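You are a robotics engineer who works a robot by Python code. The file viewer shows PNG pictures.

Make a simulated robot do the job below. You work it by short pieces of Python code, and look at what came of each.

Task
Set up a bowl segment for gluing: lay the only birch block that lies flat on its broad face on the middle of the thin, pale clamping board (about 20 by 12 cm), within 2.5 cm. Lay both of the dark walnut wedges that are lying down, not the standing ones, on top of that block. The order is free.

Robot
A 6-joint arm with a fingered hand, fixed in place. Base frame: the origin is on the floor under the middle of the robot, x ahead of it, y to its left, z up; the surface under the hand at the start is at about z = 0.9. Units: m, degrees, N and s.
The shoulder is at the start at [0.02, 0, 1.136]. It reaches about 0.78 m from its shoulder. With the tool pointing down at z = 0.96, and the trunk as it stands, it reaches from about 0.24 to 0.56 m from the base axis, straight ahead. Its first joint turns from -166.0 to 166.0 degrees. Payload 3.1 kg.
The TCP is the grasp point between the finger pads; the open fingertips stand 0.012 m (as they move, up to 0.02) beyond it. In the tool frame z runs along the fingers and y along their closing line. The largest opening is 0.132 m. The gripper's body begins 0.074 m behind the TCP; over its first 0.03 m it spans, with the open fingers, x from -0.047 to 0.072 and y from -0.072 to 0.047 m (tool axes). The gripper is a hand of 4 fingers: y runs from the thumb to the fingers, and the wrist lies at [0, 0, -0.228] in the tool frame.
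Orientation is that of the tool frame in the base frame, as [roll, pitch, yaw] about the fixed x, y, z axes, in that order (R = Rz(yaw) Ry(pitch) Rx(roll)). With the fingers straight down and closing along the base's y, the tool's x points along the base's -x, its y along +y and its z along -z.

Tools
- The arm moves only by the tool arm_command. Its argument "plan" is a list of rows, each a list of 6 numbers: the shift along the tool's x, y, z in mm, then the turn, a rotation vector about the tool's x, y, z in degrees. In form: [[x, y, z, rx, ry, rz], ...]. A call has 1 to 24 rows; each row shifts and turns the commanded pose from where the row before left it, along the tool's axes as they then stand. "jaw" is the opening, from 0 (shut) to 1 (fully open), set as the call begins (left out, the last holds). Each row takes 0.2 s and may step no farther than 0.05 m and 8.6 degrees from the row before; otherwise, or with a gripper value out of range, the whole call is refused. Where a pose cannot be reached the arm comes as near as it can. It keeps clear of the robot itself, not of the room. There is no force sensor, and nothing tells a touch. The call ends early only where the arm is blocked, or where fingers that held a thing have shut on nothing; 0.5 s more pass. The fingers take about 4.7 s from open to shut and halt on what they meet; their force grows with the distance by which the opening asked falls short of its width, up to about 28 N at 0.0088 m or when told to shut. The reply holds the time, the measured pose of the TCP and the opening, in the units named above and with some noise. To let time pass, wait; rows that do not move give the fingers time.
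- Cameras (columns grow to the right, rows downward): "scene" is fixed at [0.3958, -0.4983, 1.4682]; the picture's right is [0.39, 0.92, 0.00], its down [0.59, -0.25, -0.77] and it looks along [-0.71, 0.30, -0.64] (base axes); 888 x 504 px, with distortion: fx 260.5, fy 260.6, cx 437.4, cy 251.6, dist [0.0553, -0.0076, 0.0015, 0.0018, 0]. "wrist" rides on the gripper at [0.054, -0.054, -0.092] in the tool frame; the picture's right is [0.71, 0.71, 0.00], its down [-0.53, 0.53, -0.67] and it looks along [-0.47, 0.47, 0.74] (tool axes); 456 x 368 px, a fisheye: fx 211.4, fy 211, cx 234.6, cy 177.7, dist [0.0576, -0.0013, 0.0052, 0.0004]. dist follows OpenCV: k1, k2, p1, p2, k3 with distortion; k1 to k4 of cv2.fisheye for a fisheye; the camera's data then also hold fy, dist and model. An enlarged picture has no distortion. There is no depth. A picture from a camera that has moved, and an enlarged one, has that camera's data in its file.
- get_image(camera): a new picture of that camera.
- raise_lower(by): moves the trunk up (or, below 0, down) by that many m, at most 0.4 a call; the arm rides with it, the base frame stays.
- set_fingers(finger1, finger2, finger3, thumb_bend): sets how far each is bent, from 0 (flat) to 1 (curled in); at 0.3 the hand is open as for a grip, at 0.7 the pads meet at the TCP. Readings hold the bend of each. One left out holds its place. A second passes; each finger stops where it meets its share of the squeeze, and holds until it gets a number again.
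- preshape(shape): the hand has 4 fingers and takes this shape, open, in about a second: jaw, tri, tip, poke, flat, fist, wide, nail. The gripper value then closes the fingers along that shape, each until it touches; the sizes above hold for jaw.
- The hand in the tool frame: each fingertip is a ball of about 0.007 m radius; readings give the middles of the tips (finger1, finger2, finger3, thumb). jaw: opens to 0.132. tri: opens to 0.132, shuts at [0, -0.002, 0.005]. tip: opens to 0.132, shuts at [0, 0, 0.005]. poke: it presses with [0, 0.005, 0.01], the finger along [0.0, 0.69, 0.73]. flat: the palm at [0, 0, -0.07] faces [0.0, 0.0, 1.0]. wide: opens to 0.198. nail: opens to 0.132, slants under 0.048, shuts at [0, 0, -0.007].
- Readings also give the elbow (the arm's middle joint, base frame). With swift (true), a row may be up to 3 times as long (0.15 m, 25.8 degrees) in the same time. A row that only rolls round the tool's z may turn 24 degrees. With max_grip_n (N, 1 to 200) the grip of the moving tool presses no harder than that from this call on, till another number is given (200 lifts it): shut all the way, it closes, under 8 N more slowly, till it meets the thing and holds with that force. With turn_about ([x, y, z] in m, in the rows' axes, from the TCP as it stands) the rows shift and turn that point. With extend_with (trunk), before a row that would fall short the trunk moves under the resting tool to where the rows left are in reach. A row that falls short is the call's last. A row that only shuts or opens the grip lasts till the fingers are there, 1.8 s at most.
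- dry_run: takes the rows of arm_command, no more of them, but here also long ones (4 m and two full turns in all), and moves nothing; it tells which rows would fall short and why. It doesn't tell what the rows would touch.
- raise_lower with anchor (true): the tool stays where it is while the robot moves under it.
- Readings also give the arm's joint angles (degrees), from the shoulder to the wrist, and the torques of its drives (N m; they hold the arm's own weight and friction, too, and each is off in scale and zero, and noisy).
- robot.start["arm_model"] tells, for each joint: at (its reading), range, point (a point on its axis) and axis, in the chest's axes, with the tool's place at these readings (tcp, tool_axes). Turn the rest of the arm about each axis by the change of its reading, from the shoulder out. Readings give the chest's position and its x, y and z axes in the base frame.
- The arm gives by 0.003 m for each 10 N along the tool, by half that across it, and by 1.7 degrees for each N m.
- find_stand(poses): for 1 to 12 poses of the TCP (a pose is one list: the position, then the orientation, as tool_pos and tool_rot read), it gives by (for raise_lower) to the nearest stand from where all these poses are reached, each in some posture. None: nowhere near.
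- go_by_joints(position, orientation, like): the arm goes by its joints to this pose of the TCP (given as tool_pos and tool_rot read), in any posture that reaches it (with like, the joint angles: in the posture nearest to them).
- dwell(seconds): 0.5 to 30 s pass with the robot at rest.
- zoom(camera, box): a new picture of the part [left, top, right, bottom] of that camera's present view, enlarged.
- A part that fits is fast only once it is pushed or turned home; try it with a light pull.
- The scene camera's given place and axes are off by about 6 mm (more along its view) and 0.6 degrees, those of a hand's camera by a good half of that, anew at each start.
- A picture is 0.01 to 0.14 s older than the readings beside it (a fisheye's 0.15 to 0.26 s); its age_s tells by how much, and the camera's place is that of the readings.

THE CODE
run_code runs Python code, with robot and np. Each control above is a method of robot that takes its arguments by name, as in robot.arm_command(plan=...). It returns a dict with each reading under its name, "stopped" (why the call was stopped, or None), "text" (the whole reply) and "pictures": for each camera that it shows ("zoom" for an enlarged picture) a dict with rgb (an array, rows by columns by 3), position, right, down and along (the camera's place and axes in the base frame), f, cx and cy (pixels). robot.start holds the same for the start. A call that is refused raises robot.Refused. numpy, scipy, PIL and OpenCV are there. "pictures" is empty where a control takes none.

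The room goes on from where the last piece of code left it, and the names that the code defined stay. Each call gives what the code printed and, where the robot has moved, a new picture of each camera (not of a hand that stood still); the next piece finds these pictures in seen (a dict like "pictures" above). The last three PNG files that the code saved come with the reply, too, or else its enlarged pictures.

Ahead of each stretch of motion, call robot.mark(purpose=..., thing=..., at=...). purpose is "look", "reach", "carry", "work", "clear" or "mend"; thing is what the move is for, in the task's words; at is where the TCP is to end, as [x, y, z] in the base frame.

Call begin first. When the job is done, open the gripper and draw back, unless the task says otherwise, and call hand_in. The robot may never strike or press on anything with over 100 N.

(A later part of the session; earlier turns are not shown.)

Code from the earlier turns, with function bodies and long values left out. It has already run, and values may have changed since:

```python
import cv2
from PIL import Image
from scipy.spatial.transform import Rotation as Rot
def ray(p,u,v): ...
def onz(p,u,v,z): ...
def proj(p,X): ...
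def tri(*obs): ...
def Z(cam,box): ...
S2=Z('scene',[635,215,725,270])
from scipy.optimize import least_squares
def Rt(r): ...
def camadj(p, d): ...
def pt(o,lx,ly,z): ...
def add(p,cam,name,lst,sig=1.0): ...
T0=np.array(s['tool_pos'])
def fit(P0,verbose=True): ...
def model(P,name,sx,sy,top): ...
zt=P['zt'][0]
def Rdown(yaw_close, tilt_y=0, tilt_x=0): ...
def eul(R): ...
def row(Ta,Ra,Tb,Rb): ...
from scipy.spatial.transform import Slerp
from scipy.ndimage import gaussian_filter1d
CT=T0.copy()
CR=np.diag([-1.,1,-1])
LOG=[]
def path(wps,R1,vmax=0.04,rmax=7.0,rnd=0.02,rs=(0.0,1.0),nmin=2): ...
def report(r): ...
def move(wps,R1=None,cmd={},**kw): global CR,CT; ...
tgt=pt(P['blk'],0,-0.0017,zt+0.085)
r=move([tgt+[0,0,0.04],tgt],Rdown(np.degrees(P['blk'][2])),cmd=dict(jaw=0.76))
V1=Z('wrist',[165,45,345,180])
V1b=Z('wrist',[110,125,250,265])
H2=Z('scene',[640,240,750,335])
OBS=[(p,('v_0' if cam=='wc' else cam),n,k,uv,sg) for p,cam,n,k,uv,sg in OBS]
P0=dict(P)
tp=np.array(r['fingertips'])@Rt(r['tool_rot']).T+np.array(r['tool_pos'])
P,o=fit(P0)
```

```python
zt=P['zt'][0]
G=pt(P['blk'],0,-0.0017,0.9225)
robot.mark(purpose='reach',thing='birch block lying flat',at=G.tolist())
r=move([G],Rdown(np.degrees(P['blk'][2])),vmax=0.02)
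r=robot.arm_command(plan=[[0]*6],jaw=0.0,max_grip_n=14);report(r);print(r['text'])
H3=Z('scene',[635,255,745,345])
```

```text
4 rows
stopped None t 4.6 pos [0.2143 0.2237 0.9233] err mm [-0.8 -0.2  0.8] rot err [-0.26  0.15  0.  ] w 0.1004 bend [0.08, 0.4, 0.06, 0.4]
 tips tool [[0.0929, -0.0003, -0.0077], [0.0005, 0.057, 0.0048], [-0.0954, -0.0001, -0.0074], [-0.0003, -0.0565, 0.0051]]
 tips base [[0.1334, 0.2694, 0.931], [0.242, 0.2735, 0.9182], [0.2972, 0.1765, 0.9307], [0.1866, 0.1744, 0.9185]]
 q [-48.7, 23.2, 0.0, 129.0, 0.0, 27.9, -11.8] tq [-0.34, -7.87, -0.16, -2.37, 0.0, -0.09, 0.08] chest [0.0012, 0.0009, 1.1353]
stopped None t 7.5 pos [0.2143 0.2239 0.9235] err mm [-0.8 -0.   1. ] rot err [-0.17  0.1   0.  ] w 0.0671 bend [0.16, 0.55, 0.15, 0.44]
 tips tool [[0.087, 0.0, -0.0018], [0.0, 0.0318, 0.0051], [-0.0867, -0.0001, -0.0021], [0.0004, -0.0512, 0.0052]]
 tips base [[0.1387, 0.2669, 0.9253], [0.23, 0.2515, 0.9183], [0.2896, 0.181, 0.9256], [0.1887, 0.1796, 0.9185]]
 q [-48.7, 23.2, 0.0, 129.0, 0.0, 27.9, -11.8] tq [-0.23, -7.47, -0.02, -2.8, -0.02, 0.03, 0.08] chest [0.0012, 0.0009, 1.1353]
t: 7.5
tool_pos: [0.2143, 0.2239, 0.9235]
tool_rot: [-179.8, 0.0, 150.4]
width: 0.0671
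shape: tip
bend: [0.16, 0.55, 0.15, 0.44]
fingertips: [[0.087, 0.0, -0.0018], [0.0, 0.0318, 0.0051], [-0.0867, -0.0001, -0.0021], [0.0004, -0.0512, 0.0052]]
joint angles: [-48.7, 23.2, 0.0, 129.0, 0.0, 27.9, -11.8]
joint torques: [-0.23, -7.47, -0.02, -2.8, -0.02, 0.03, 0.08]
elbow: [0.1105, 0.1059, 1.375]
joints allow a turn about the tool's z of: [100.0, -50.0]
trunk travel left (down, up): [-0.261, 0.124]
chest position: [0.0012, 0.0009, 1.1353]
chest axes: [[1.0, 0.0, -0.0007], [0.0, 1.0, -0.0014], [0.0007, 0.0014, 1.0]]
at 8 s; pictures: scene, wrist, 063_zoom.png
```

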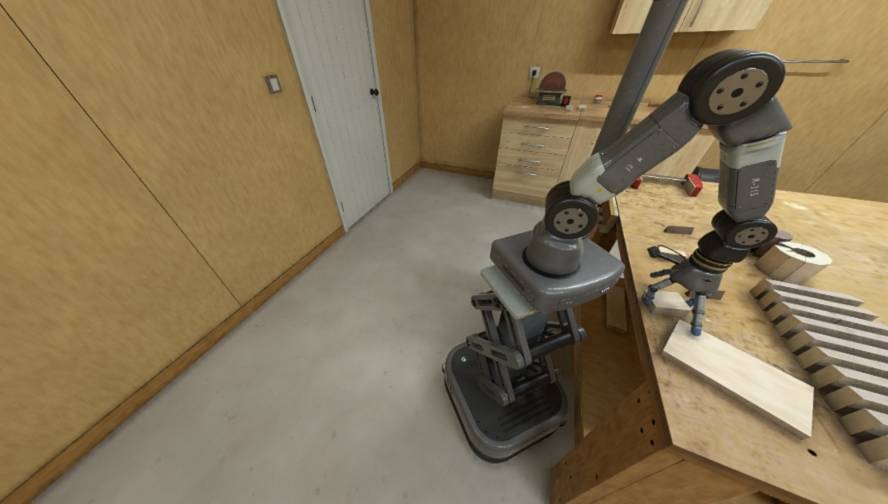

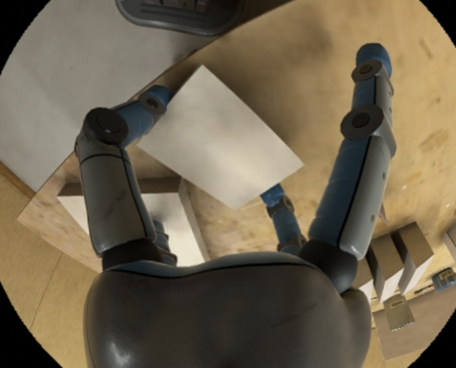

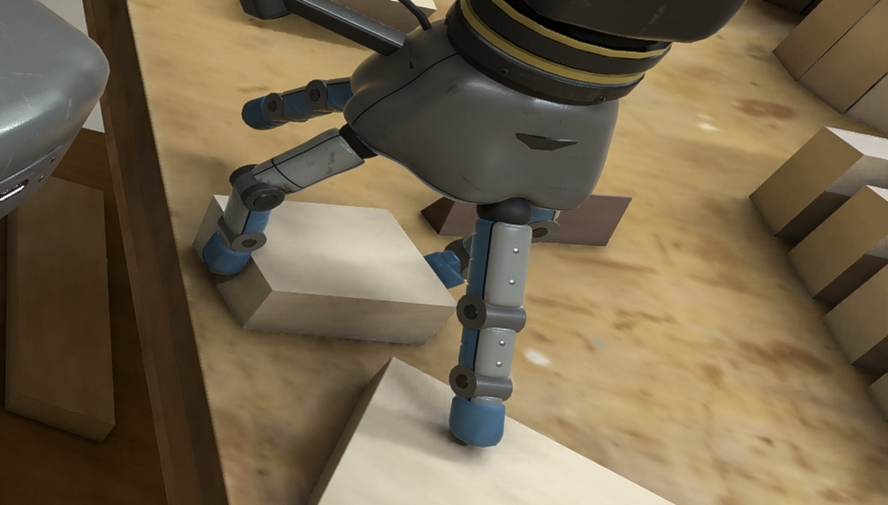

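```python
V2=Z('wrist',[120,45,320,225])
S5=Z('scene',[640,280,705,325])
for c_ in (camadj(V2,P['wc']),camadj(S5,P['sc'])):
    print([proj(c_,model(P,'blk',*k))[0].round(1) for k in [(-1,1,1),(1,1,1),(1,-1,1),(-1,-1,1),(-1,1,0),(-1,-1,0),(1,-1,0)]])
    tp=np.array(r['fingertips'])@Rt(r['tool_rot']).T+np.array(r['tool_pos'])
    print(proj(c_,tp))
```

```text
[array([238.4, 145.6]), array([422.2, 331.2]), array([288.3, 410.3]), array([105.6, 293.9]), array([226.1, 134.5]), array([130.3, 246. ]), array([286. , 358.8])]
[[587.7727  65.5451]
 [331.6569 352.9742]
 [112.5836 435.5624]
 [120.645  183.436 ]]
[array([216.1, 117.6]), array([562.7, 144.8]), array([708.1, 338.8]), array([337.8, 307.8]), array([173.8, 216.2]), array([275. , 381.9]), array([635. , 412.8])]
[[265.2357 -44.7264]
 [587.5649 258.0852]
 [685.1609 552.8005]
 [199.1519 224.5283]]
at 8 s; pictures: 065_zoom.png, 066_zoom.png
```

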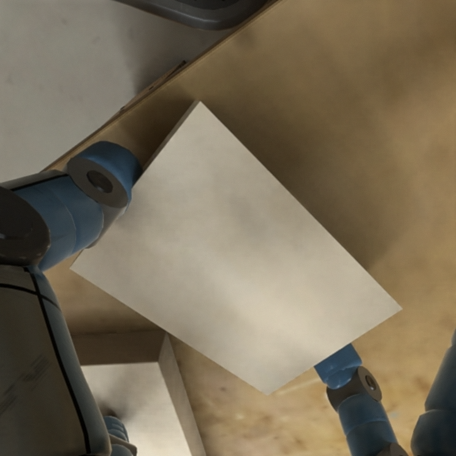

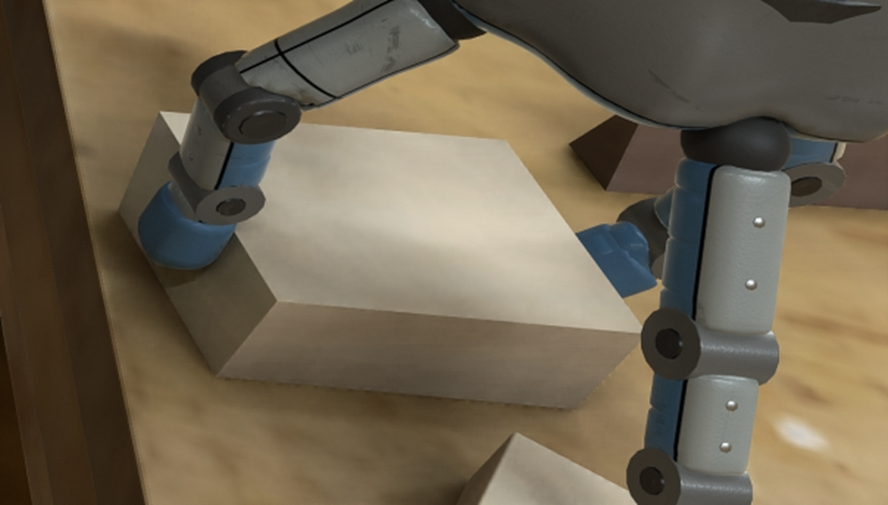

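```python
def local(name,sx,sy,top):
    Q=dict(P);Q[name]=np.zeros(3);Q['zt']=np.zeros(1);return model(Q,name,sx,sy,top)
def fitpose(name,obs,x0):
    def res(x):
        R=Rt(x[3:]);r=[]
        for p,cam,lst,sg in obs:
            c_=camadj(p,P[cam])
            for k,uv in lst: r+=list((proj(c_,x[:3]+R@local(name,*k))[0]-uv)/sg)
        return np.array(r)
    o=least_squares(res,np.array(x0,float),x_scale=[.001]*3+[1]*3)
    print(name,o.x,'rms',np.sqrt(np.mean(o.fun**2)).round(2));return o.x
ow=(V2,'wc',[((-1,1,1),(200,101)),((1,1,1),(403,308)),((1,-1,1),(268,394)),((-1,-1,1),(70,267))],1)
os_=(S5,'sc',[((-1,1,1),(160,111)),((1,1,1),(506,141)),((1,-1,1),(644,332)),((-1,-1,1),(277,301)),((-1,1,0),(118,210)),((-1,-1,0),(217,376)),((1,-1,0),(575,408))],2)
x0=[0.21,0.215,zt,0,0,60]
fitpose('blk',[ow],x0);fitpose('blk',[os_],x0);xb=fitpose('blk',[ow,os_],x0)
print('in tool',Rt(r['tool_rot']).T@(xb[:3]-r['tool_pos']))
```

```text
blk [ 0.2075  0.2152  0.897   0.0289  0.2227 60.2878] rms 0.08
blk [ 0.207   0.2151  0.897  -0.1416  0.1147 60.1797] rms 0.43
blk [ 0.2071  0.2151  0.8971  0.174   0.3004 60.2733] rms 0.68
in tool [ 0.0019 -0.0111  0.0264]
at 8 s; pictures: none, as the robot has not moved
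```

```python
G0=CT.copy()
off=xb[:3]-CT;off[2]=0
D=np.array([*P['brd'][:2],G0[2]+P['rd'][2]])-off
robot.mark(purpose='carry',thing='birch block lying flat',at=D.tolist())
r=move([G0+[0,0,0.055],D+[0,0,0.04],D+[0,0,0.010]],vmax=0.025,rnd=0.012)
V3=Z('wrist',[120,45,320,225])
S6=Z('scene',[655,300,835,445])
```

```text
13 rows
stopped None t 10.6 pos [0.3755 0.1785 0.9507] err mm [-0.6  0.9  0.9] rot err [-0.12  0.19  0.  ] w 0.0671 bend [0.28, 0.55, 0.23, 0.44]
 tips tool [[0.0752, 0.0007, 0.004], [0.0, 0.0318, 0.0051], [-0.0788, -0.0004, 0.0027], [0.0004, -0.0512, 0.0052]]
 tips base [[0.3104, 0.2162, 0.9468], [0.3912, 0.2061, 0.9455], [0.4438, 0.1392, 0.9479], [0.3498, 0.1342, 0.9457]]
 q [-26.6, 33.7, 0.0, 100.8, -0.1, 45.6, -33.8] tq [-0.34, -9.59, -0.26, -3.53, -0.07, -0.06, 0.12] chest [0.0016, 0.0013, 1.1362]
at 11 s; pictures: scene, wrist, 069_zoom.png, 070_zoom.png
```

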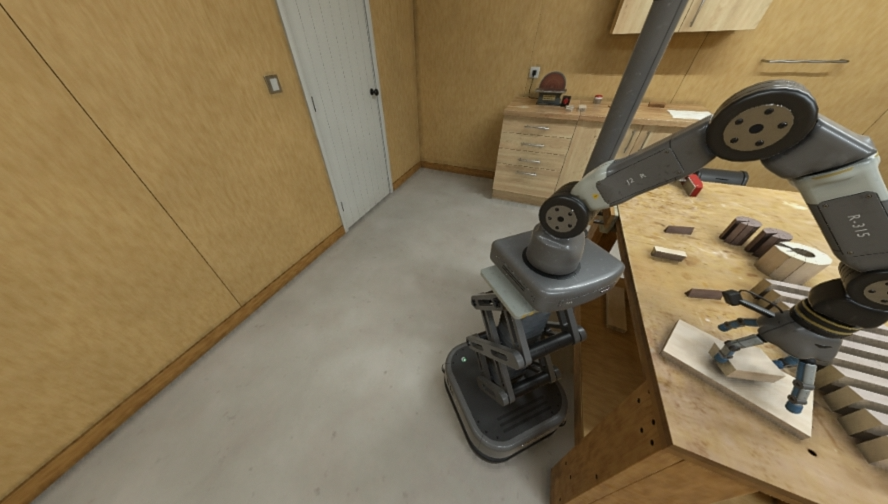

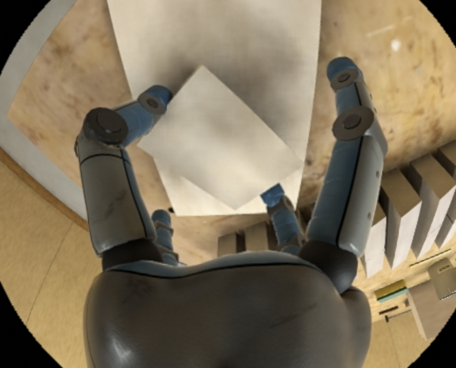

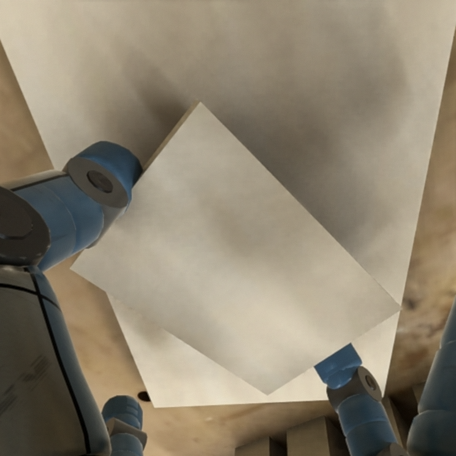

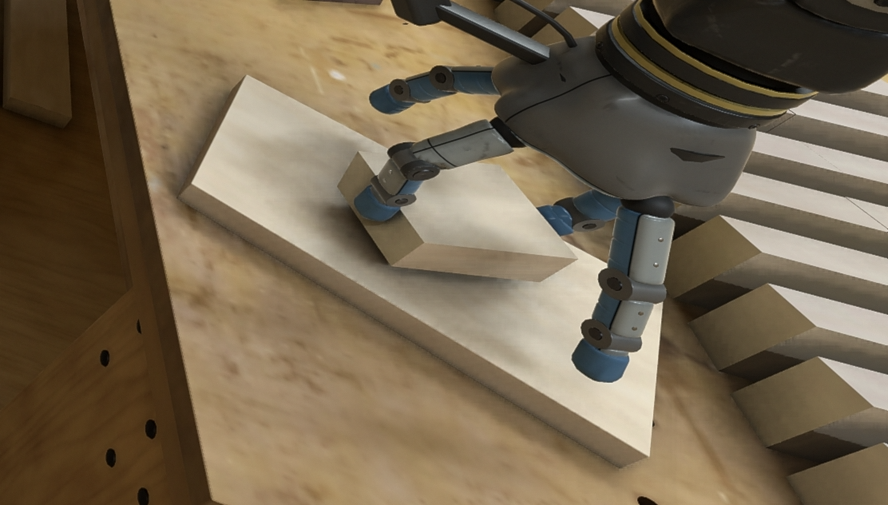

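```python
ow=(V3,'wc',[((-1,1,1),(200,101)),((1,1,1),(402,308)),((1,-1,1),(268,394)),((-1,-1,1),(70,267))],1)
os_=(S6,'sc',[((-1,1,1),(359,152)),((1,-1,1),(577,259)),((-1,-1,1),(424,242)),((-1,1,0),(336,187)),((-1,-1,0),(390,265)),((1,-1,0),(537,281))],1)
x0=[0.37,0.17,0.925,0,0,60]
fitpose('blk',[ow],x0);fitpose('blk',[os_],x0)
fitpose('brd',[(S6,'sc',[((-1,1,1),(246,75)),((-1,-1,1),(191,184)),((1,-1,1),(650,456)),((-1,-1,0),(179,197)),((1,-1,0),(619,467))],1),(V3,'wc',[((1,-1,1),(154,407)),((1,1,1),(385,400))],1)],[0.37,0.17,zt,0,0,19])
```

```text
blk [ 0.3692  0.1715  0.9251 -0.2143  0.0109 60.2075] rms 0.21
blk [ 0.368   0.1708  0.9241  0.13    0.5818 60.2043] rms 0.54
brd [ 0.368   0.1711  0.8971  1.0094 -0.3197 19.3178] rms 1.36
at 11 s; pictures: none, as the robot has not moved
```

```python
robot.mark(purpose='carry',thing='birch block lying flat',at=D.tolist())
r=move([D+[0,0,-0.0003]],vmax=0.005)
robot.mark(purpose='clear',thing='birch block lying flat',at=CT.tolist())
r=robot.arm_command(plan=[[0]*6],jaw=0.88);report(r)
ft=np.array(r['fingertips'])
if ft[3,1]<-0.061 and ft[1,1]>0.045:
    PA=pt(P['A'],0,0,0.965)
    robot.mark(purpose='reach',thing='nearer lying walnut wedge',at=[float(PA[0]),float(PA[1]),0.915])
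    r=move([CT+[0,0,0.06],PA+[0,0,0.03],PA],Rdown(np.degrees(P['A'][2])),vmax=0.035,rnd=0.014)
    V4=Z('wrist',[165,45,325,205])
    print([proj(camadj(V4,P['wc']),model(P,'A',*k))[0].round(1) for k in [(-1,0,1),(1,0,1),(-1,1,0),(-1,-1,0),(1,1,0)]])
    S7=Z('scene',[655,300,835,445])
```

```text
3 rows
stopped None t 11.5 pos [0.375  0.177  0.9413] err mm [-1.1 -0.6  1.8] rot err [-0.17  0.1   0.  ] w 0.0671 bend [0.28, 0.55, 0.23, 0.44]
 tips tool [[0.0752, 0.0007, 0.004], [0.0, 0.0318, 0.0051], [-0.0788, -0.0004, 0.0027], [0.0004, -0.0512, 0.0052]]
 tips base [[0.31, 0.2147, 0.9373], [0.3907, 0.2046, 0.9361], [0.4433, 0.1377, 0.9386], [0.3494, 0.1327, 0.9363]]
 q [-26.5, 35.2, 0.0, 101.0, -0.1, 44.0, -33.9] tq [0.1, -9.84, -0.26, -3.71, -0.08, 0.0, 0.07] chest [0.0015, 0.0013, 1.1362]
stopped None t 13.0 pos [0.3752 0.1769 0.9412] err mm [-0.9 -0.7  1.7] rot err [-0.17  0.1   0.  ] w 0.1172 bend [0.06, 0.35, 0.05, 0.34]
 tips tool [[0.0963, 0.0002, -0.0088], [-0.0002, 0.0637, 0.0047], [-0.0959, 0.0003, -0.0088], [-0.0002, -0.065, 0.004]]
 tips base [[0.2916, 0.2247, 0.95], [0.4068, 0.2322, 0.9363], [0.4587, 0.1298, 0.95], [0.3433, 0.1203, 0.9374]]
 q [-26.5, 35.2, 0.0, 100.9, -0.1, 44.0, -33.9] tq [-0.14, -9.84, -0.29, -3.44, -0.04, 0.02, 0.08] chest [0.0016, 0.0012, 1.1362]
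11 rows
stopped None t 15.6 pos [0.2233 0.3418 0.9652] err mm [-0.1  0.2  0.2] rot err [ 0.01  0.22 -0.21] w 0.1167 bend [0.06, 0.35, 0.05, 0.35]
 tips tool [[0.0963, 0.0002, -0.0088], [-0.0002, 0.0637, 0.0047], [-0.0959, 0.0003, -0.0088], [-0.0002, -0.065, 0.004]]
 tips base [[0.1389, 0.3881, 0.9743], [0.2539, 0.3976, 0.9604], [0.3077, 0.2962, 0.9737], [0.1923, 0.2846, 0.9613]]
 q [-59.1, 31.8, 0.0, 100.7, 0.2, 47.4, -2.5] tq [-0.32, -9.87, -0.28, -3.41, 0.08, -0.07, 0.06] chest [0.0012, 0.0018, 1.1362]
[array([ 90.1, 180.2]), array([273.4, 340.4]), array([118.6, 128.9]), array([ 88.5, 165.7]), array([280.4, 284.9])]
at 16 s; pictures: scene, wrist, 077_zoom.png, 078_zoom.png
```

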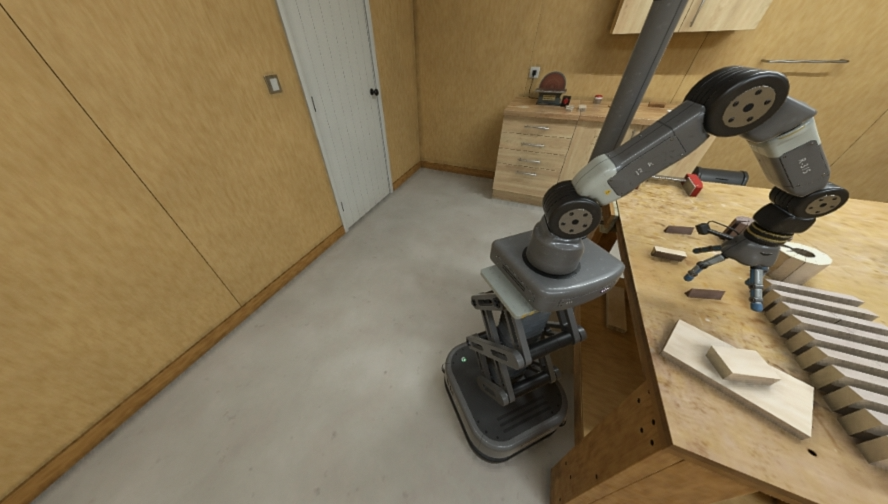

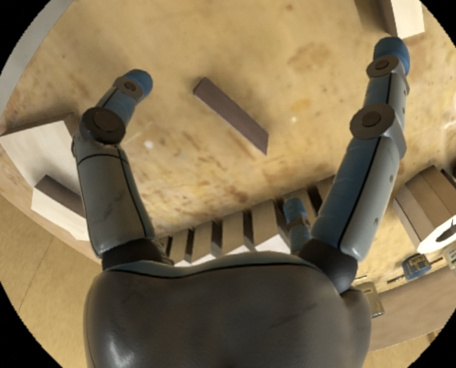

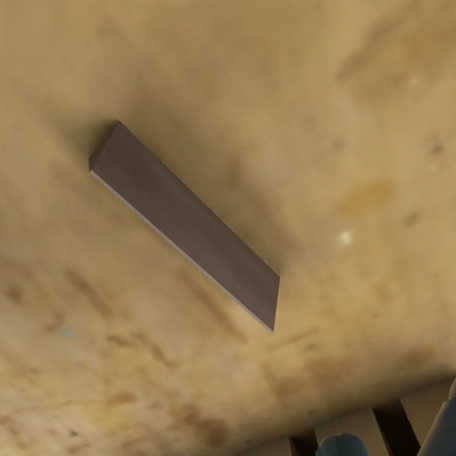

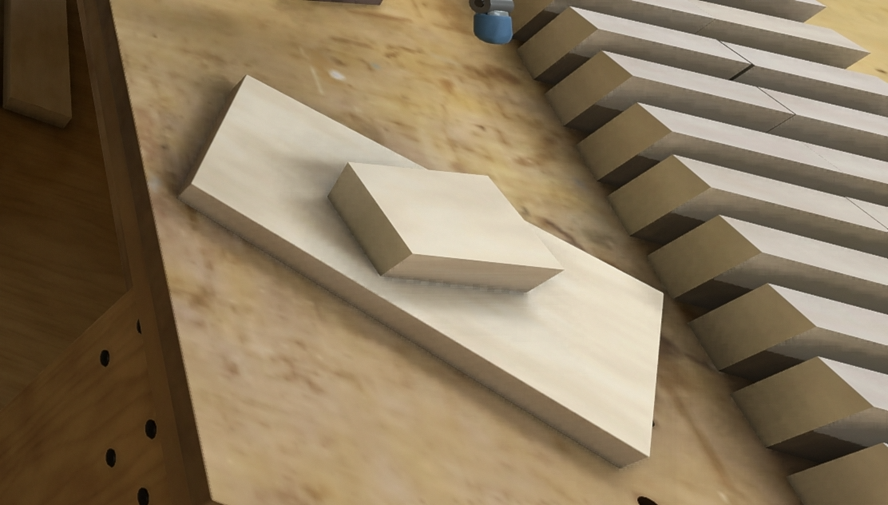

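```python
P0=dict(P);P0['v_2']=np.zeros(6);P0['v_3']=np.zeros(6)
add(V4,'v_2','A',[((-1,0,1),(90,171)),((1,0,1),(273,332)),((-1,1,0),(119,120)),((-1,-1,0),(88,158)),((1,1,0),(280,277))])
add(V3,'v_3','brd',[((1,-1,1),(154,407)),((1,1,1),(385,400))],1.5)
add(S7,'sc','brd',[((-1,1,1),(246,75)),((-1,-1,1),(191,184)),((1,-1,1),(650,456)),((1,1,1),(663,293)),((-1,-1,0),(179,197)),((1,-1,0),(619,467))],1.2)
P,o=fit(P0);zt=P['zt'][0]
XB=fitpose('blk',[(S7,'sc',[((-1,1,1),(349,163)),((1,1,1),(488,176)),((1,-1,1),(563,269)),((-1,-1,1),(413,253)),((-1,1,0),(328,195)),((-1,-1,0),(381,274)),((1,-1,0),(526,291))],1)],[0.37,0.17,0.915,0,0,60])
oa=(V4,'wc',[((-1,0,1),(90,171)),((1,0,1),(273,332)),((-1,1,0),(119,120)),((-1,-1,0),(88,158)),((1,1,0),(280,277))],1)
xa=fitpose('A',[oa],[*P['A'][:2],zt,0,0,61])
def tipview(r,name='tips.png'):
    w=robot.get_image(camera='wrist')['pictures']['wrist']
    # tool pose implied by this picture's camera pose
    ims=[]
    tp=np.array(r['fingertips'])@Rt(r['tool_rot']).T+np.array(r['tool_pos'])
    for i in (0,1,3):
        u,v=proj(w,tp[i])[0]
        z_=Z('wrist',[int(u-38),int(max(v-38,0)),int(u+38),int(max(v-38,0)+76)]);c_=camadj(z_,P['wc']);im=z_['rgb'].copy()
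        d=tp[i]-c_['position'];d/=np.linalg.norm(d);a=np.cross(d,[0,0,1.]);a/=np.linalg.norm(a);b=np.cross(d,a)
        cs=proj(c_,np.array([tp[i]+0.007*(a*np.cos(t)+b*np.sin(t)) for t in np.linspace(0,6.28,40)]))
        cv2.polylines(im,[cs.astype(np.int32)],True,(255,0,0),1);ims.append(cv2.resize(im,(456,456)))
    Image.fromarray(np.hstack(ims)).save(name)
tipview(r)
print('cam in tool',Rt(r['tool_rot']).T@(V4['position']-r['tool_pos']))
```

```text
sc [ 0.011   0.0044  0.0112 -0.0027 -0.0038  0.0025] +- [0.0027 0.0022 0.0031 0.0018 0.0028 0.0026]
wc [ 0.0014  0.0032  0.0005 -0.0006  0.0019  0.0013] +- [0.0018 0.0012 0.0015 0.0027 0.0029 0.0029]
zt [0.8977] +- [0.0019]
blk [0.2137 0.2259 1.0593] +- [0.0011 0.0018 0.0039]
bd [0.0759 0.0561 0.027 ] +- [0.0004 0.0003 0.0003]
A [0.2229 0.3426 1.0801] +- [0.0011 0.002  0.0045]
B [0.0101 0.573  1.0061] +- [0.0017 0.0025 0.0102]
wd [0.0742 0.0148 0.0262] +- [0.0004 0.0003 0.0003]
brd [0.3684 0.1709 0.3407] +- [0.0013 0.0019 0.0034]
rd [0.1997 0.1196 0.0173] +- [0.0009 0.0006 0.0003]
nar [0.084  0.4104 0.7905] +- [0.0013 0.0021 0.0077]
nd [0.0742 0.024  0.0264] +- [0.0005 0.0005 0.0006]
bb [-0.0072  0.0002  0.0001] +- [0.0006 0.0004 0.0002]
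v_0 [ 0.     -0.0001 -0.0005  0.0004  0.0008  0.0004] +- [0.0006 0.0006 0.0006 0.0018 0.0017 0.0016]
v_1 [ 0.0003 -0.0004  0.0005  0.0004  0.0003 -0.0002] +- [0.0005 0.0005 0.0006 0.0017 0.0017 0.0017]
v_2 [ 0.0004  0.0012 -0.0002 -0.0018  0.0006  0.0005] +- [0.0005 0.0005 0.0006 0.0019 0.0019 0.0019]
v_3 [-0.0007 -0.0005  0.0001  0.0008 -0.0014 -0.0004] +- [0.0006 0.0006 0.0007 0.0019 0.0019 0.002 ]
rms 0.5987272362715511 max 2.2099782105143047 73
blk [ 0.369   0.1757  0.9119  0.2237  0.2848 60.3688] rms 0.57
A [ 0.2221  0.3418  0.8962  0.0513  0.248  61.9095] rms 0.18
cam in tool [ 0.0544 -0.0551 -0.0914]
at 16 s; pictures: tips.png
```

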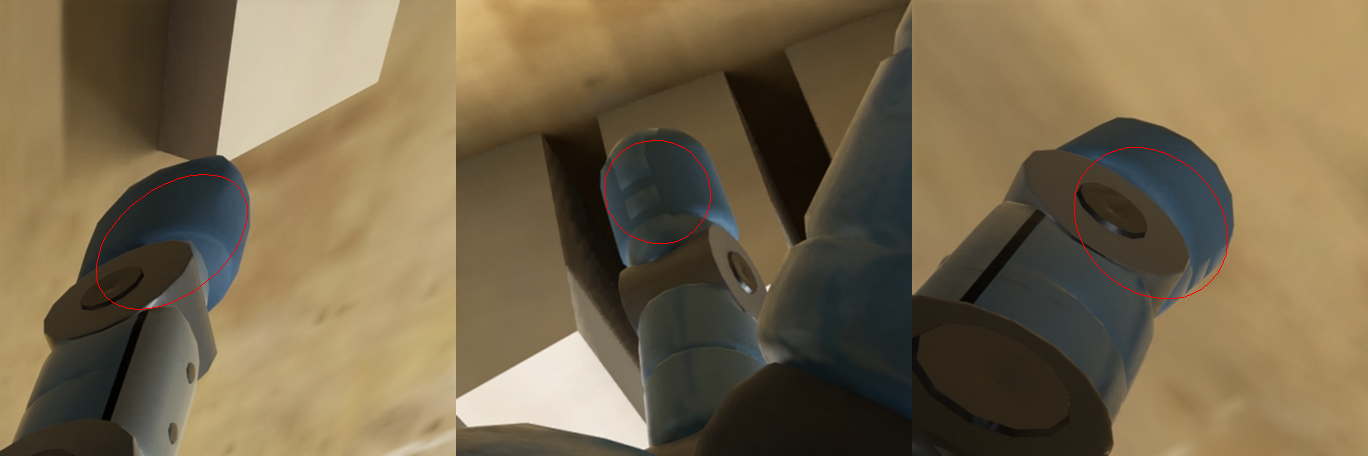

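```python
RA=Rdown(61.9)
GA=CT+RA[:,0]*0.0012;GA[2]=0.912
robot.mark(purpose='reach',thing='nearer lying walnut wedge',at=GA.tolist())
r=move([GA],RA,cmd=dict(jaw=0.72),vmax=0.018)
r=robot.arm_command(plan=[[0]*6],jaw=0.47,max_grip_n=8);report(r)
V5=Z('wrist',[130,55,310,225])
S8=Z('scene',[670,262,750,322])
```

```text
4 rows
stopped None t 16.9 pos [0.2222 0.342  0.9128] err mm [-0.1 -0.1  0.8] rot err [0.09 0.18 0.1 ] w 0.0888 bend [0.08, 0.45, 0.07, 0.41]
 tips tool [[0.0928, 0.0002, -0.0071], [0.0, 0.0482, 0.0053], [-0.0938, -0.0003, -0.0068], [0.0002, -0.052, 0.0064]]
 tips base [[0.1404, 0.3857, 0.9202], [0.2448, 0.3846, 0.9075], [0.3049, 0.2977, 0.9193], [0.1976, 0.2962, 0.9064]]
 q [-59.2, 38.6, 0.0, 102.0, 0.3, 39.2, -3.0] tq [0.11, -9.86, -0.32, -3.17, 0.0, -0.09, 0.09] chest [-0.0006, 0.0034, 1.1365]
stopped None t 18.3 pos [0.2227 0.3422 0.9125] err mm [0.4 0.1 0.5] rot err [0.01 0.22 0.1 ] w 0.0696 bend [0.15, 0.51, 0.17, 0.47]
 tips tool [[0.087, -0.0003, -0.0019], [0.0001, 0.0382, 0.0051], [-0.0842, 0.0005, 0.0006], [-0.0002, -0.0444, 0.0044]]
 tips base [[0.1458, 0.3828, 0.9147], [0.2405, 0.376, 0.9073], [0.2973, 0.3031, 0.9116], [0.202, 0.3029, 0.9082]]
 q [-59.2, 38.8, 0.0, 101.8, 0.3, 39.3, -3.0] tq [-0.32, -10.18, -0.24, -3.16, -0.02, -0.04, 0.12] chest [-0.0005, 0.0035, 1.1365]
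at 18 s; pictures: scene, wrist, 087_zoom.png, 088_zoom.png
```

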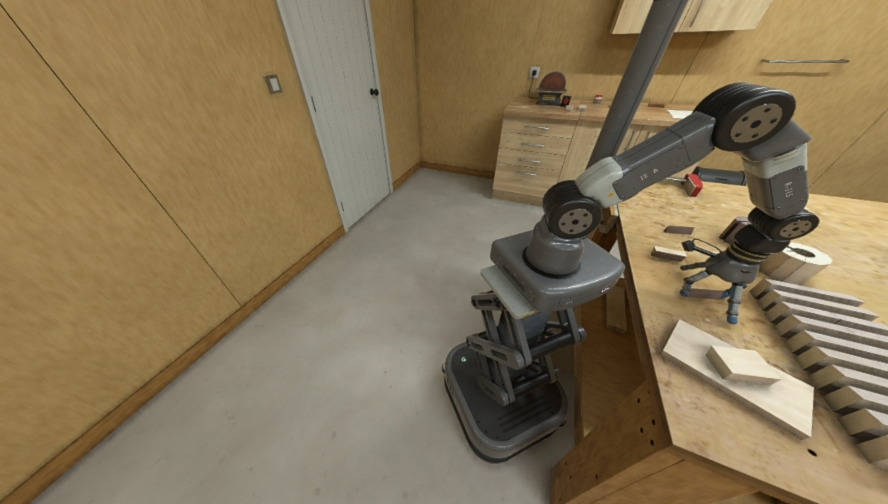

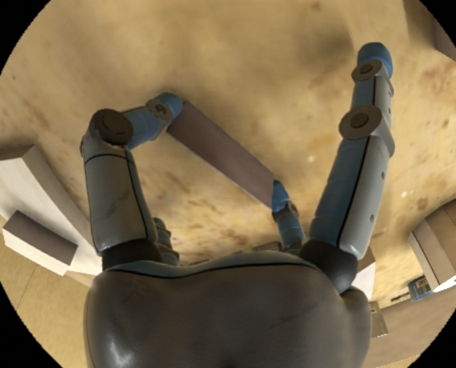

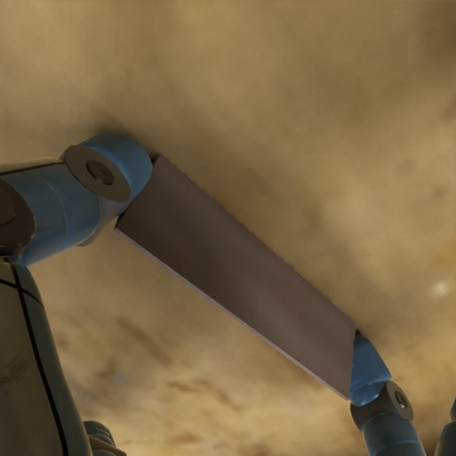

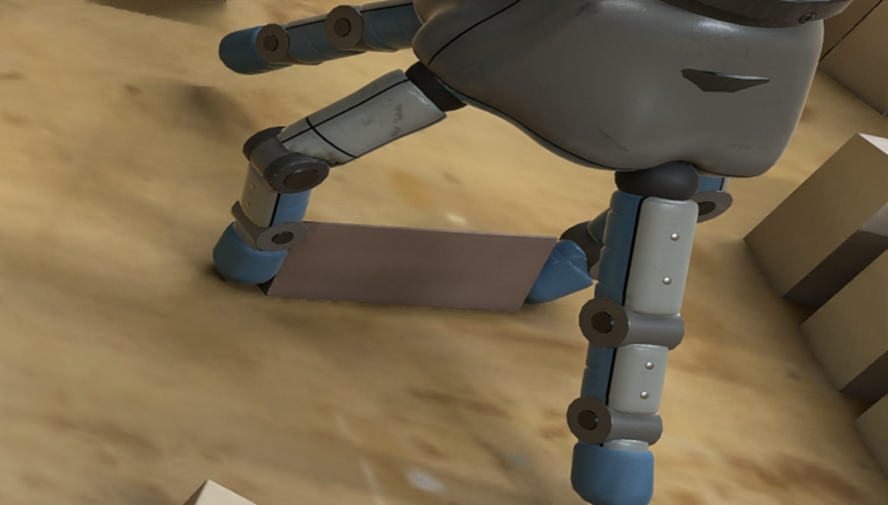

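```python
oa=(V5,'wc',[((-1,0,1),(115,229)),((1,0,1),(348,400)),((-1,1,0),(160,153)),((1,1,0),(357,325))],1)
xa=fitpose('A',[oa],[*P['A'][:2],zt,0,0,61])
inA=Rt(r['tool_rot']).T@(xa[:3]-r['tool_pos']);print('in tool',inA)
BC=np.array([0.3685,0.1705,np.radians(60.3)])
RD=Rdown(60.3+(61.9-xa[5]))
DA=pt(BC,0,-0.012,0)-RD@inA;DA[2]=GA[2]+P['rd'][2]+P['bd'][2]
print(DA)
if abs(xa[3])<6 and abs(xa[4])<4:
    robot.mark(purpose='carry',thing='nearer lying walnut wedge',at=DA.tolist())
    r=move([GA+[0,0,0.075],DA+[0,0,0.045],DA+[0,0,0.012]],RD,vmax=0.03,rnd=0.015)
    V6=Z('wrist',[130,45,320,225])
    S9=Z('scene',[690,320,810,410])
```

```text
A [ 0.2222  0.3398  0.899   0.0476 -0.5585 61.9839] rms 0.56
in tool [-0.0007 -0.0023  0.0135]
[0.3794 0.1669 0.9563]
14 rows
stopped None t 21.6 pos [0.3793 0.1665 0.9691] err mm [-0.1 -0.4  0.8] rot err [-0.21  0.24  0.28] w 0.0695 bend [0.25, 0.51, 0.2, 0.47]
 tips tool [[0.0784, -0.0001, 0.0029], [0.0001, 0.0382, 0.0051], [-0.0818, -0.0001, 0.0019], [-0.0002, -0.0444, 0.0044]]
 tips base [[0.311, 0.205, 0.9663], [0.398, 0.1998, 0.9638], [0.4504, 0.1261, 0.9671], [0.3576, 0.1277, 0.9649]]
 q [-24.9, 31.4, 0.0, 100.3, 0.0, 48.5, -35.6] tq [-0.53, -9.95, -0.06, -3.5, -0.06, -0.05, 0.13] chest [0.0002, 0.0011, 1.1357]
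at 22 s; pictures: scene, wrist, 092_zoom.png, 093_zoom.png
```

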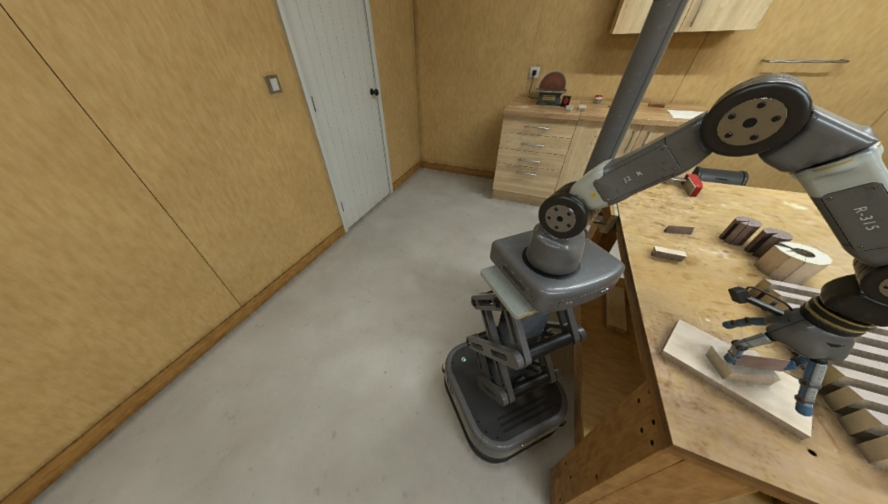

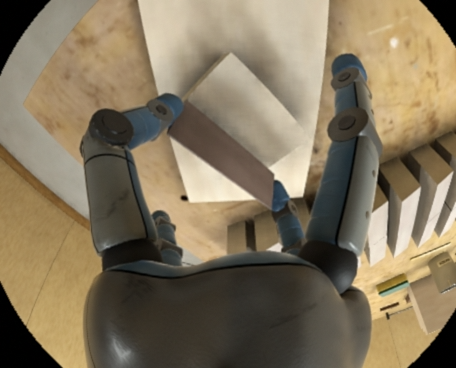

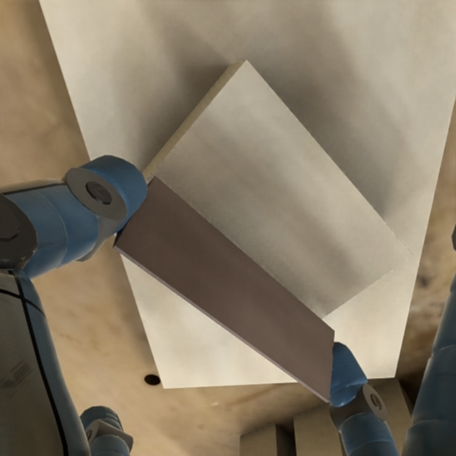

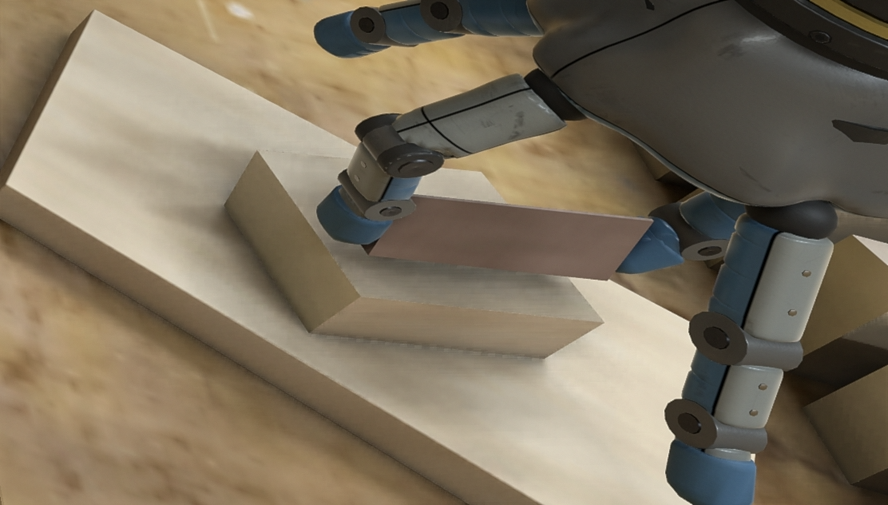

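```python
def fit4(name,obs,x0):
    def res(x):
        R=Rt([0,0,x[3]]);r=[]
        for p,cam,lst,sg in obs:
            c_=camadj(p,P[cam])
            for k,uv in lst: r+=list((proj(c_,x[:3]+R@local(name,*k))[0]-uv)/sg)
        return np.array(r)
    o=least_squares(res,np.array(x0,float),x_scale=[.001]*3+[1])
    print(name,o.x,'rms',np.sqrt(np.mean(o.fun**2)).round(2));return o.x
aw=(V6,'wc',[((-1,0,1),(114,246)),((1,0,1),(329,403)),((-1,1,0),(156,176)),((1,1,0),(335,331))],1)
as_=(S9,'sc',[((1,0,1),(653,218)),((-1,-1,0),(369,254)),((1,-1,0),(608,280))],2)
bw=(V6,'wc',[((-1,1,1),(246,59)),((1,1,1),(411,256)),((-1,1,0),(229,67))],1)
bs=(S9,'sc',[((-1,1,1),(258,151)),((1,1,1),(482,171)),((1,-1,1),(604,322)),((-1,-1,1),(361,296)),((-1,1,0),(224,204)),((-1,-1,0),(309,331)),((1,-1,0),(544,358))],2)
for ob in ([aw],[as_],[aw,as_]): xa=fit4('A',ob,[0.378,0.165,0.955,60])
for ob in ([bw],[bs],[bw,bs]): xb=fit4('blk',ob,[0.368,0.17,0.915,60])
print('wedge in block',Rt([0,0,xb[3]]).T@(xa[:3]-xb[:3])-[0,0,P['bd'][2]])
```

```text
A [ 0.3779  0.165   0.9554 60.5596] rms 0.47
A [ 0.3796  0.1632  0.9561 60.3394] rms 0.29
A [ 0.3787  0.165   0.9547 60.4063] rms 1.34
blk [ 0.3683  0.1713  0.915  60.2781] rms 1.2
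blk [ 0.3694  0.1714  0.9154 60.3583] rms 0.34
blk [ 0.3687  0.1715  0.9152 60.3966] rms 1.27
wedge in block [-0.0007 -0.0118  0.0125]
at 22 s; pictures: none, as the robot has not moved
```

```python
XBLK=xb.copy()
DA2=CT+[0.0003,0.0006,-0.0135]
robot.mark(purpose='carry',thing='nearer lying walnut wedge',at=DA2.tolist())
r=move([DA2],vmax=0.005)
robot.mark(purpose='clear',thing='nearer lying walnut wedge',at=CT.tolist())
r=robot.arm_command(plan=[[0]*6],jaw=0.88);report(r)
SH=np.array([0.0205,-0.0005,1.136])
RB=Rdown(np.degrees(P['B'][2]),5.0,-2.5)
GB=pt(P['B'],-0.013,0,0.911)-0.005*RB[:,2]
PB=GB+[0,-0.002,0.048]
print('wrist dist',np.linalg.norm(GB-0.228*RB[:,2]-SH),np.linalg.norm(PB-0.228*RB[:,2]-SH))
ft=np.array(r['fingertips'])
if ft[3,1]<-0.052 and ft[1,1]>0.048:
    robot.mark(purpose='reach',thing='farther lying walnut wedge',at=GB.tolist())
    r=move([CT+[0,0,0.065],PB+[0.003,-0.012,0.03],PB],RB,vmax=0.04,rnd=0.014,rs=(0.1,0.85))
    V7=Z('wrist',[165,45,325,205])
    print([proj(camadj(V7,P['wc']),model(P,'B',*k))[0].round(1) for k in [(-1,0,1),(1,0,1),(-1,1,0),(-1,-1,0),(1,1,0)]])
    S10=Z('scene',[690,320,810,410])
```

```text
4 rows
stopped None t 22.6 pos [0.3797 0.1667 0.956 ] err mm [-0.  -0.8  1.2] rot err [-0.17  0.1   0.28] w 0.0695 bend [0.25, 0.51, 0.2, 0.47]
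 tips tool [[0.0784, -0.0001, 0.0029], [0.0001, 0.0382, 0.0051], [-0.0818, -0.0001, 0.0019], [-0.0002, -0.0444, 0.0044]]
 tips base [[0.3114, 0.2052, 0.9531], [0.3984, 0.2, 0.9508], [0.4508, 0.1263, 0.9541], [0.358, 0.1279, 0.9518]]
 q [-24.9, 32.9, 0.0, 101.0, 0.0, 46.2, -35.6] tq [0.22, -8.7, -0.11, -2.52, -0.04, 0.23, 0.05] chest [-0.0, 0.001, 1.1357]
stopped None t 24.1 pos [0.3807 0.1682 0.9566] err mm [1.  0.7 1.8] rot err [-0.21  0.24  0.28] w 0.1159 bend [0.06, 0.35, 0.07, 0.34]
 tips tool [[0.0958, -0.0003, -0.0087], [-0.0006, 0.0652, 0.0057], [-0.0945, 0.0001, -0.0083], [0.0, -0.0648, 0.0063]]
 tips base [[0.2972, 0.2151, 0.9655], [0.4133, 0.2246, 0.9506], [0.463, 0.1218, 0.9647], [0.3488, 0.1118, 0.9506]]
 q [-24.8, 33.1, 0.0, 100.8, -0.1, 46.3, -35.6] tq [-0.17, -9.7, -0.21, -3.64, -0.04, 0.02, 0.11] chest [0.0001, 0.0011, 1.1357]
wrist dist 0.5432063680102409 0.5439396105135169
20 rows
stopped None t 28.6 pos [0.0029 0.5597 0.9666] err mm [-0.5  0.1  2.6] rot err [-0.06 -0.08  0.04] w 0.116 bend [0.06, 0.35, 0.06, 0.34]
 tips tool [[0.0958, -0.0003, -0.0087], [-0.0006, 0.0652, 0.0057], [-0.0962, -0.0008, -0.0096], [0.0, -0.0648, 0.0063]]
 tips base [[-0.0777, 0.6095, 0.9834], [0.0379, 0.6149, 0.9637], [0.0841, 0.5073, 0.9679], [-0.032, 0.5055, 0.9575]]
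 q [-90.6, 66.9, 0.0, 34.2, 2.8, 74.1, 32.2] tq [-0.08, -13.93, -0.33, -4.45, 0.05, -0.11, 0.03] chest [-0.0002, 0.0029, 1.1354]
[array([120.1, 217.3]), array([285.7, 359.1]), array([137.2, 166.6]), array([106.7, 201.5]), array([285. , 305.9])]
at 29 s; pictures: scene, wrist, 100_zoom.png, 101_zoom.png
```

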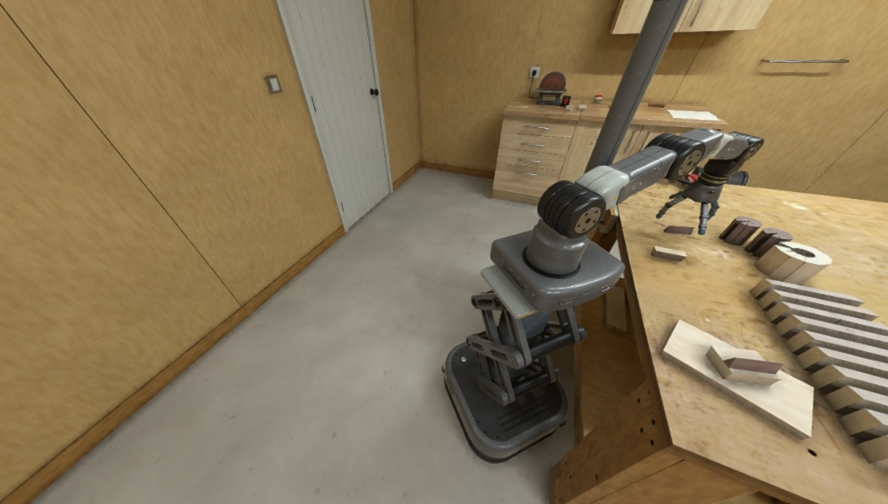

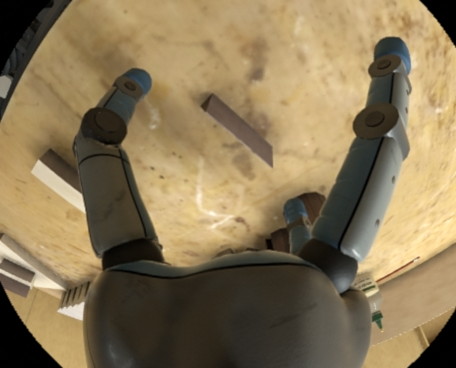

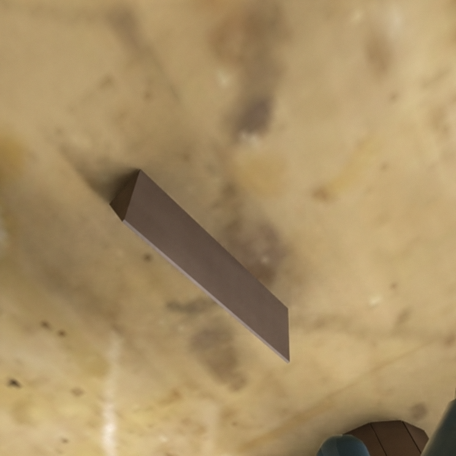

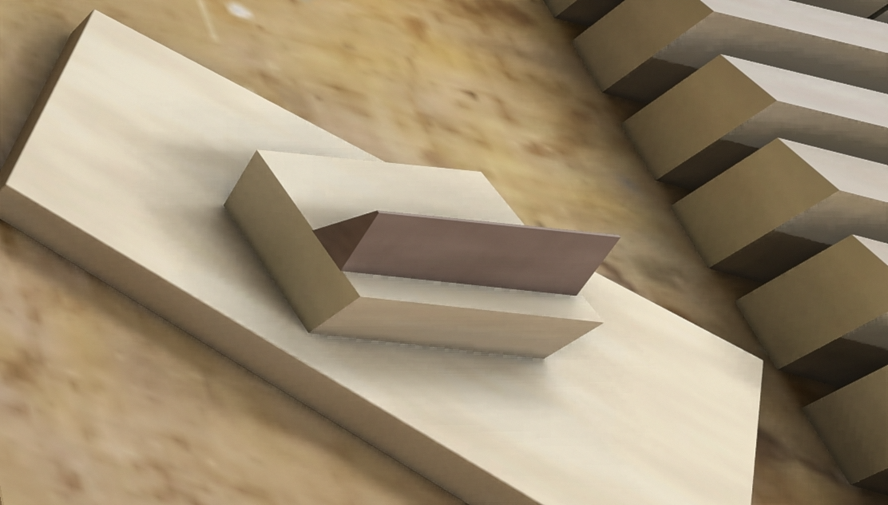

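```python
ob=(V7,'wc',[((-1,0,1),(123,221)),((1,0,1),(289,362)),((-1,1,0),(140,168)),((-1,-1,0),(109,204)),((1,1,0),(288,308))],1)
obs2=(S2,'sc',[((-1,0,1),(353,97)),((1,0,1),(572,115)),((-1,1,0),(307,144)),((-1,-1,0),(326,164)),((1,-1,0),(541,183))],4)
x1=fit4('B',[ob],[*P['B'][:2],zt,58]);x2=fit4('B',[ob,obs2],[*P['B'][:2],zt,58])
Rm=Rt(r['tool_rot']);Tm=np.array(r['tool_pos'])
print('cam in tool',Rm.T@(V7['position']-Tm),V7['position'],seen['wrist']['position'])
tp=np.array(r['fingertips'])@Rm.T+Tm
print('tips in wedge frame',(tp-x1[:3])@Rt([0,0,x1[3]]))
xA=fit4('A',[(S10,'sc',[((-1,0,1),(378,211)),((1,0,1),(620,236)),((-1,1,0),(313,230)),((-1,-1,0),(342,271)),((1,-1,0),(575,295))],1)],[0.378,0.165,0.942,60])
```

```text
B [ 0.0101  0.5739  0.8992 57.7373] rms 0.39
B [ 0.0103  0.5739  0.8984 57.7743] rms 0.62
cam in tool [ 0.0547 -0.0544 -0.0913] [-0.0679  0.5352  1.0598] [-0.0679  0.5352  1.0598]
tips in wedge frame [[-0.0168  0.0932  0.0842]
 [ 0.0496 -0.0017  0.0645]
 [-0.0167 -0.0982  0.0687]
 [-0.0803 -0.0009  0.0583]]
A [ 0.3787  0.1637  0.943  60.3557] rms 0.71
at 29 s; pictures: none, as the robot has not moved
```

```python
Rw=Rt([0,0,x1[3]])
GB=CT+Rw@np.array([0.004,0.0011,-0.0495])
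print(np.linalg.norm(GB-0.228*RB[:,2]-SH))
robot.mark(purpose='reach',thing='farther lying walnut wedge',at=GB.tolist())
r=move([GB+[0,0,0.025],GB],vmax=0.016,rnd=0.006)
if r is not None and r['stopped'] is None:
    tp=np.array(r['fingertips'])@Rt(r['tool_rot']).T+np.array(r['tool_pos']);q=(tp-x2[:3])@Rw
    print('tips in wedge frame',q)
    if abs(q[1,1])<0.0022 and abs(q[3,1])<0.003 and q[1,2]<0.018:
        r=robot.arm_command(plan=[[0]*6,[0]*6],jaw=0.47,max_grip_n=8);report(r)
V8=Z('wrist',[130,55,310,225])
S11=Z('scene',[650,200,720,255])
```

```text
0.545147665191577
4 rows
stopped None t 30.4 pos [0.0053 0.5625 0.9143] err mm [ 0.7 -1.1 -0.2] rot err [-0.06 -0.08  0.04] w 0.1155 bend [0.06, 0.35, 0.06, 0.35]
 tips tool [[0.0958, -0.0003, -0.0087], [-0.0006, 0.0652, 0.0057], [-0.0962, -0.0008, -0.0096], [-0.0001, -0.0642, 0.005]]
 tips base [[-0.0753, 0.6123, 0.9311], [0.0403, 0.6177, 0.9114], [0.0865, 0.5101, 0.9156], [-0.0291, 0.5087, 0.9065]]
 q [-90.4, 72.7, 0.0, 33.3, 3.0, 69.1, 31.7] tq [-0.12, -13.75, -0.19, -4.48, -0.01, -0.15, 0.09] chest [-0.0002, 0.003, 1.1354]
tips in wedge frame [[-0.0133  0.0928  0.0327]
 [ 0.053  -0.002   0.013 ]
 [-0.0133 -0.0985  0.0172]
 [-0.0763 -0.0015  0.0081]]
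stopped None t 32.3 pos [0.0049 0.5626 0.9157] err mm [ 0.3 -1.   1.2] rot err [-0.06 -0.08  0.04] w 0.0689 bend [0.16, 0.51, 0.16, 0.47]
 tips tool [[0.0872, -0.0001, -0.0013], [-0.0002, 0.0389, 0.0059], [-0.0867, -0.0002, -0.002], [0.0003, -0.0444, 0.0043]]
 tips base [[-0.0687, 0.6086, 0.9244], [0.0256, 0.5958, 0.9115], [0.0781, 0.5164, 0.9103], [-0.0193, 0.5256, 0.9095]]
 q [-90.4, 72.5, 0.0, 33.9, 3.0, 68.9, 31.7] tq [-0.07, -13.24, -0.16, -4.68, -0.02, -0.07, 0.1] chest [-0.0002, 0.0029, 1.1354]
at 32 s; pictures: scene, wrist, 106_zoom.png, 107_zoom.png
```

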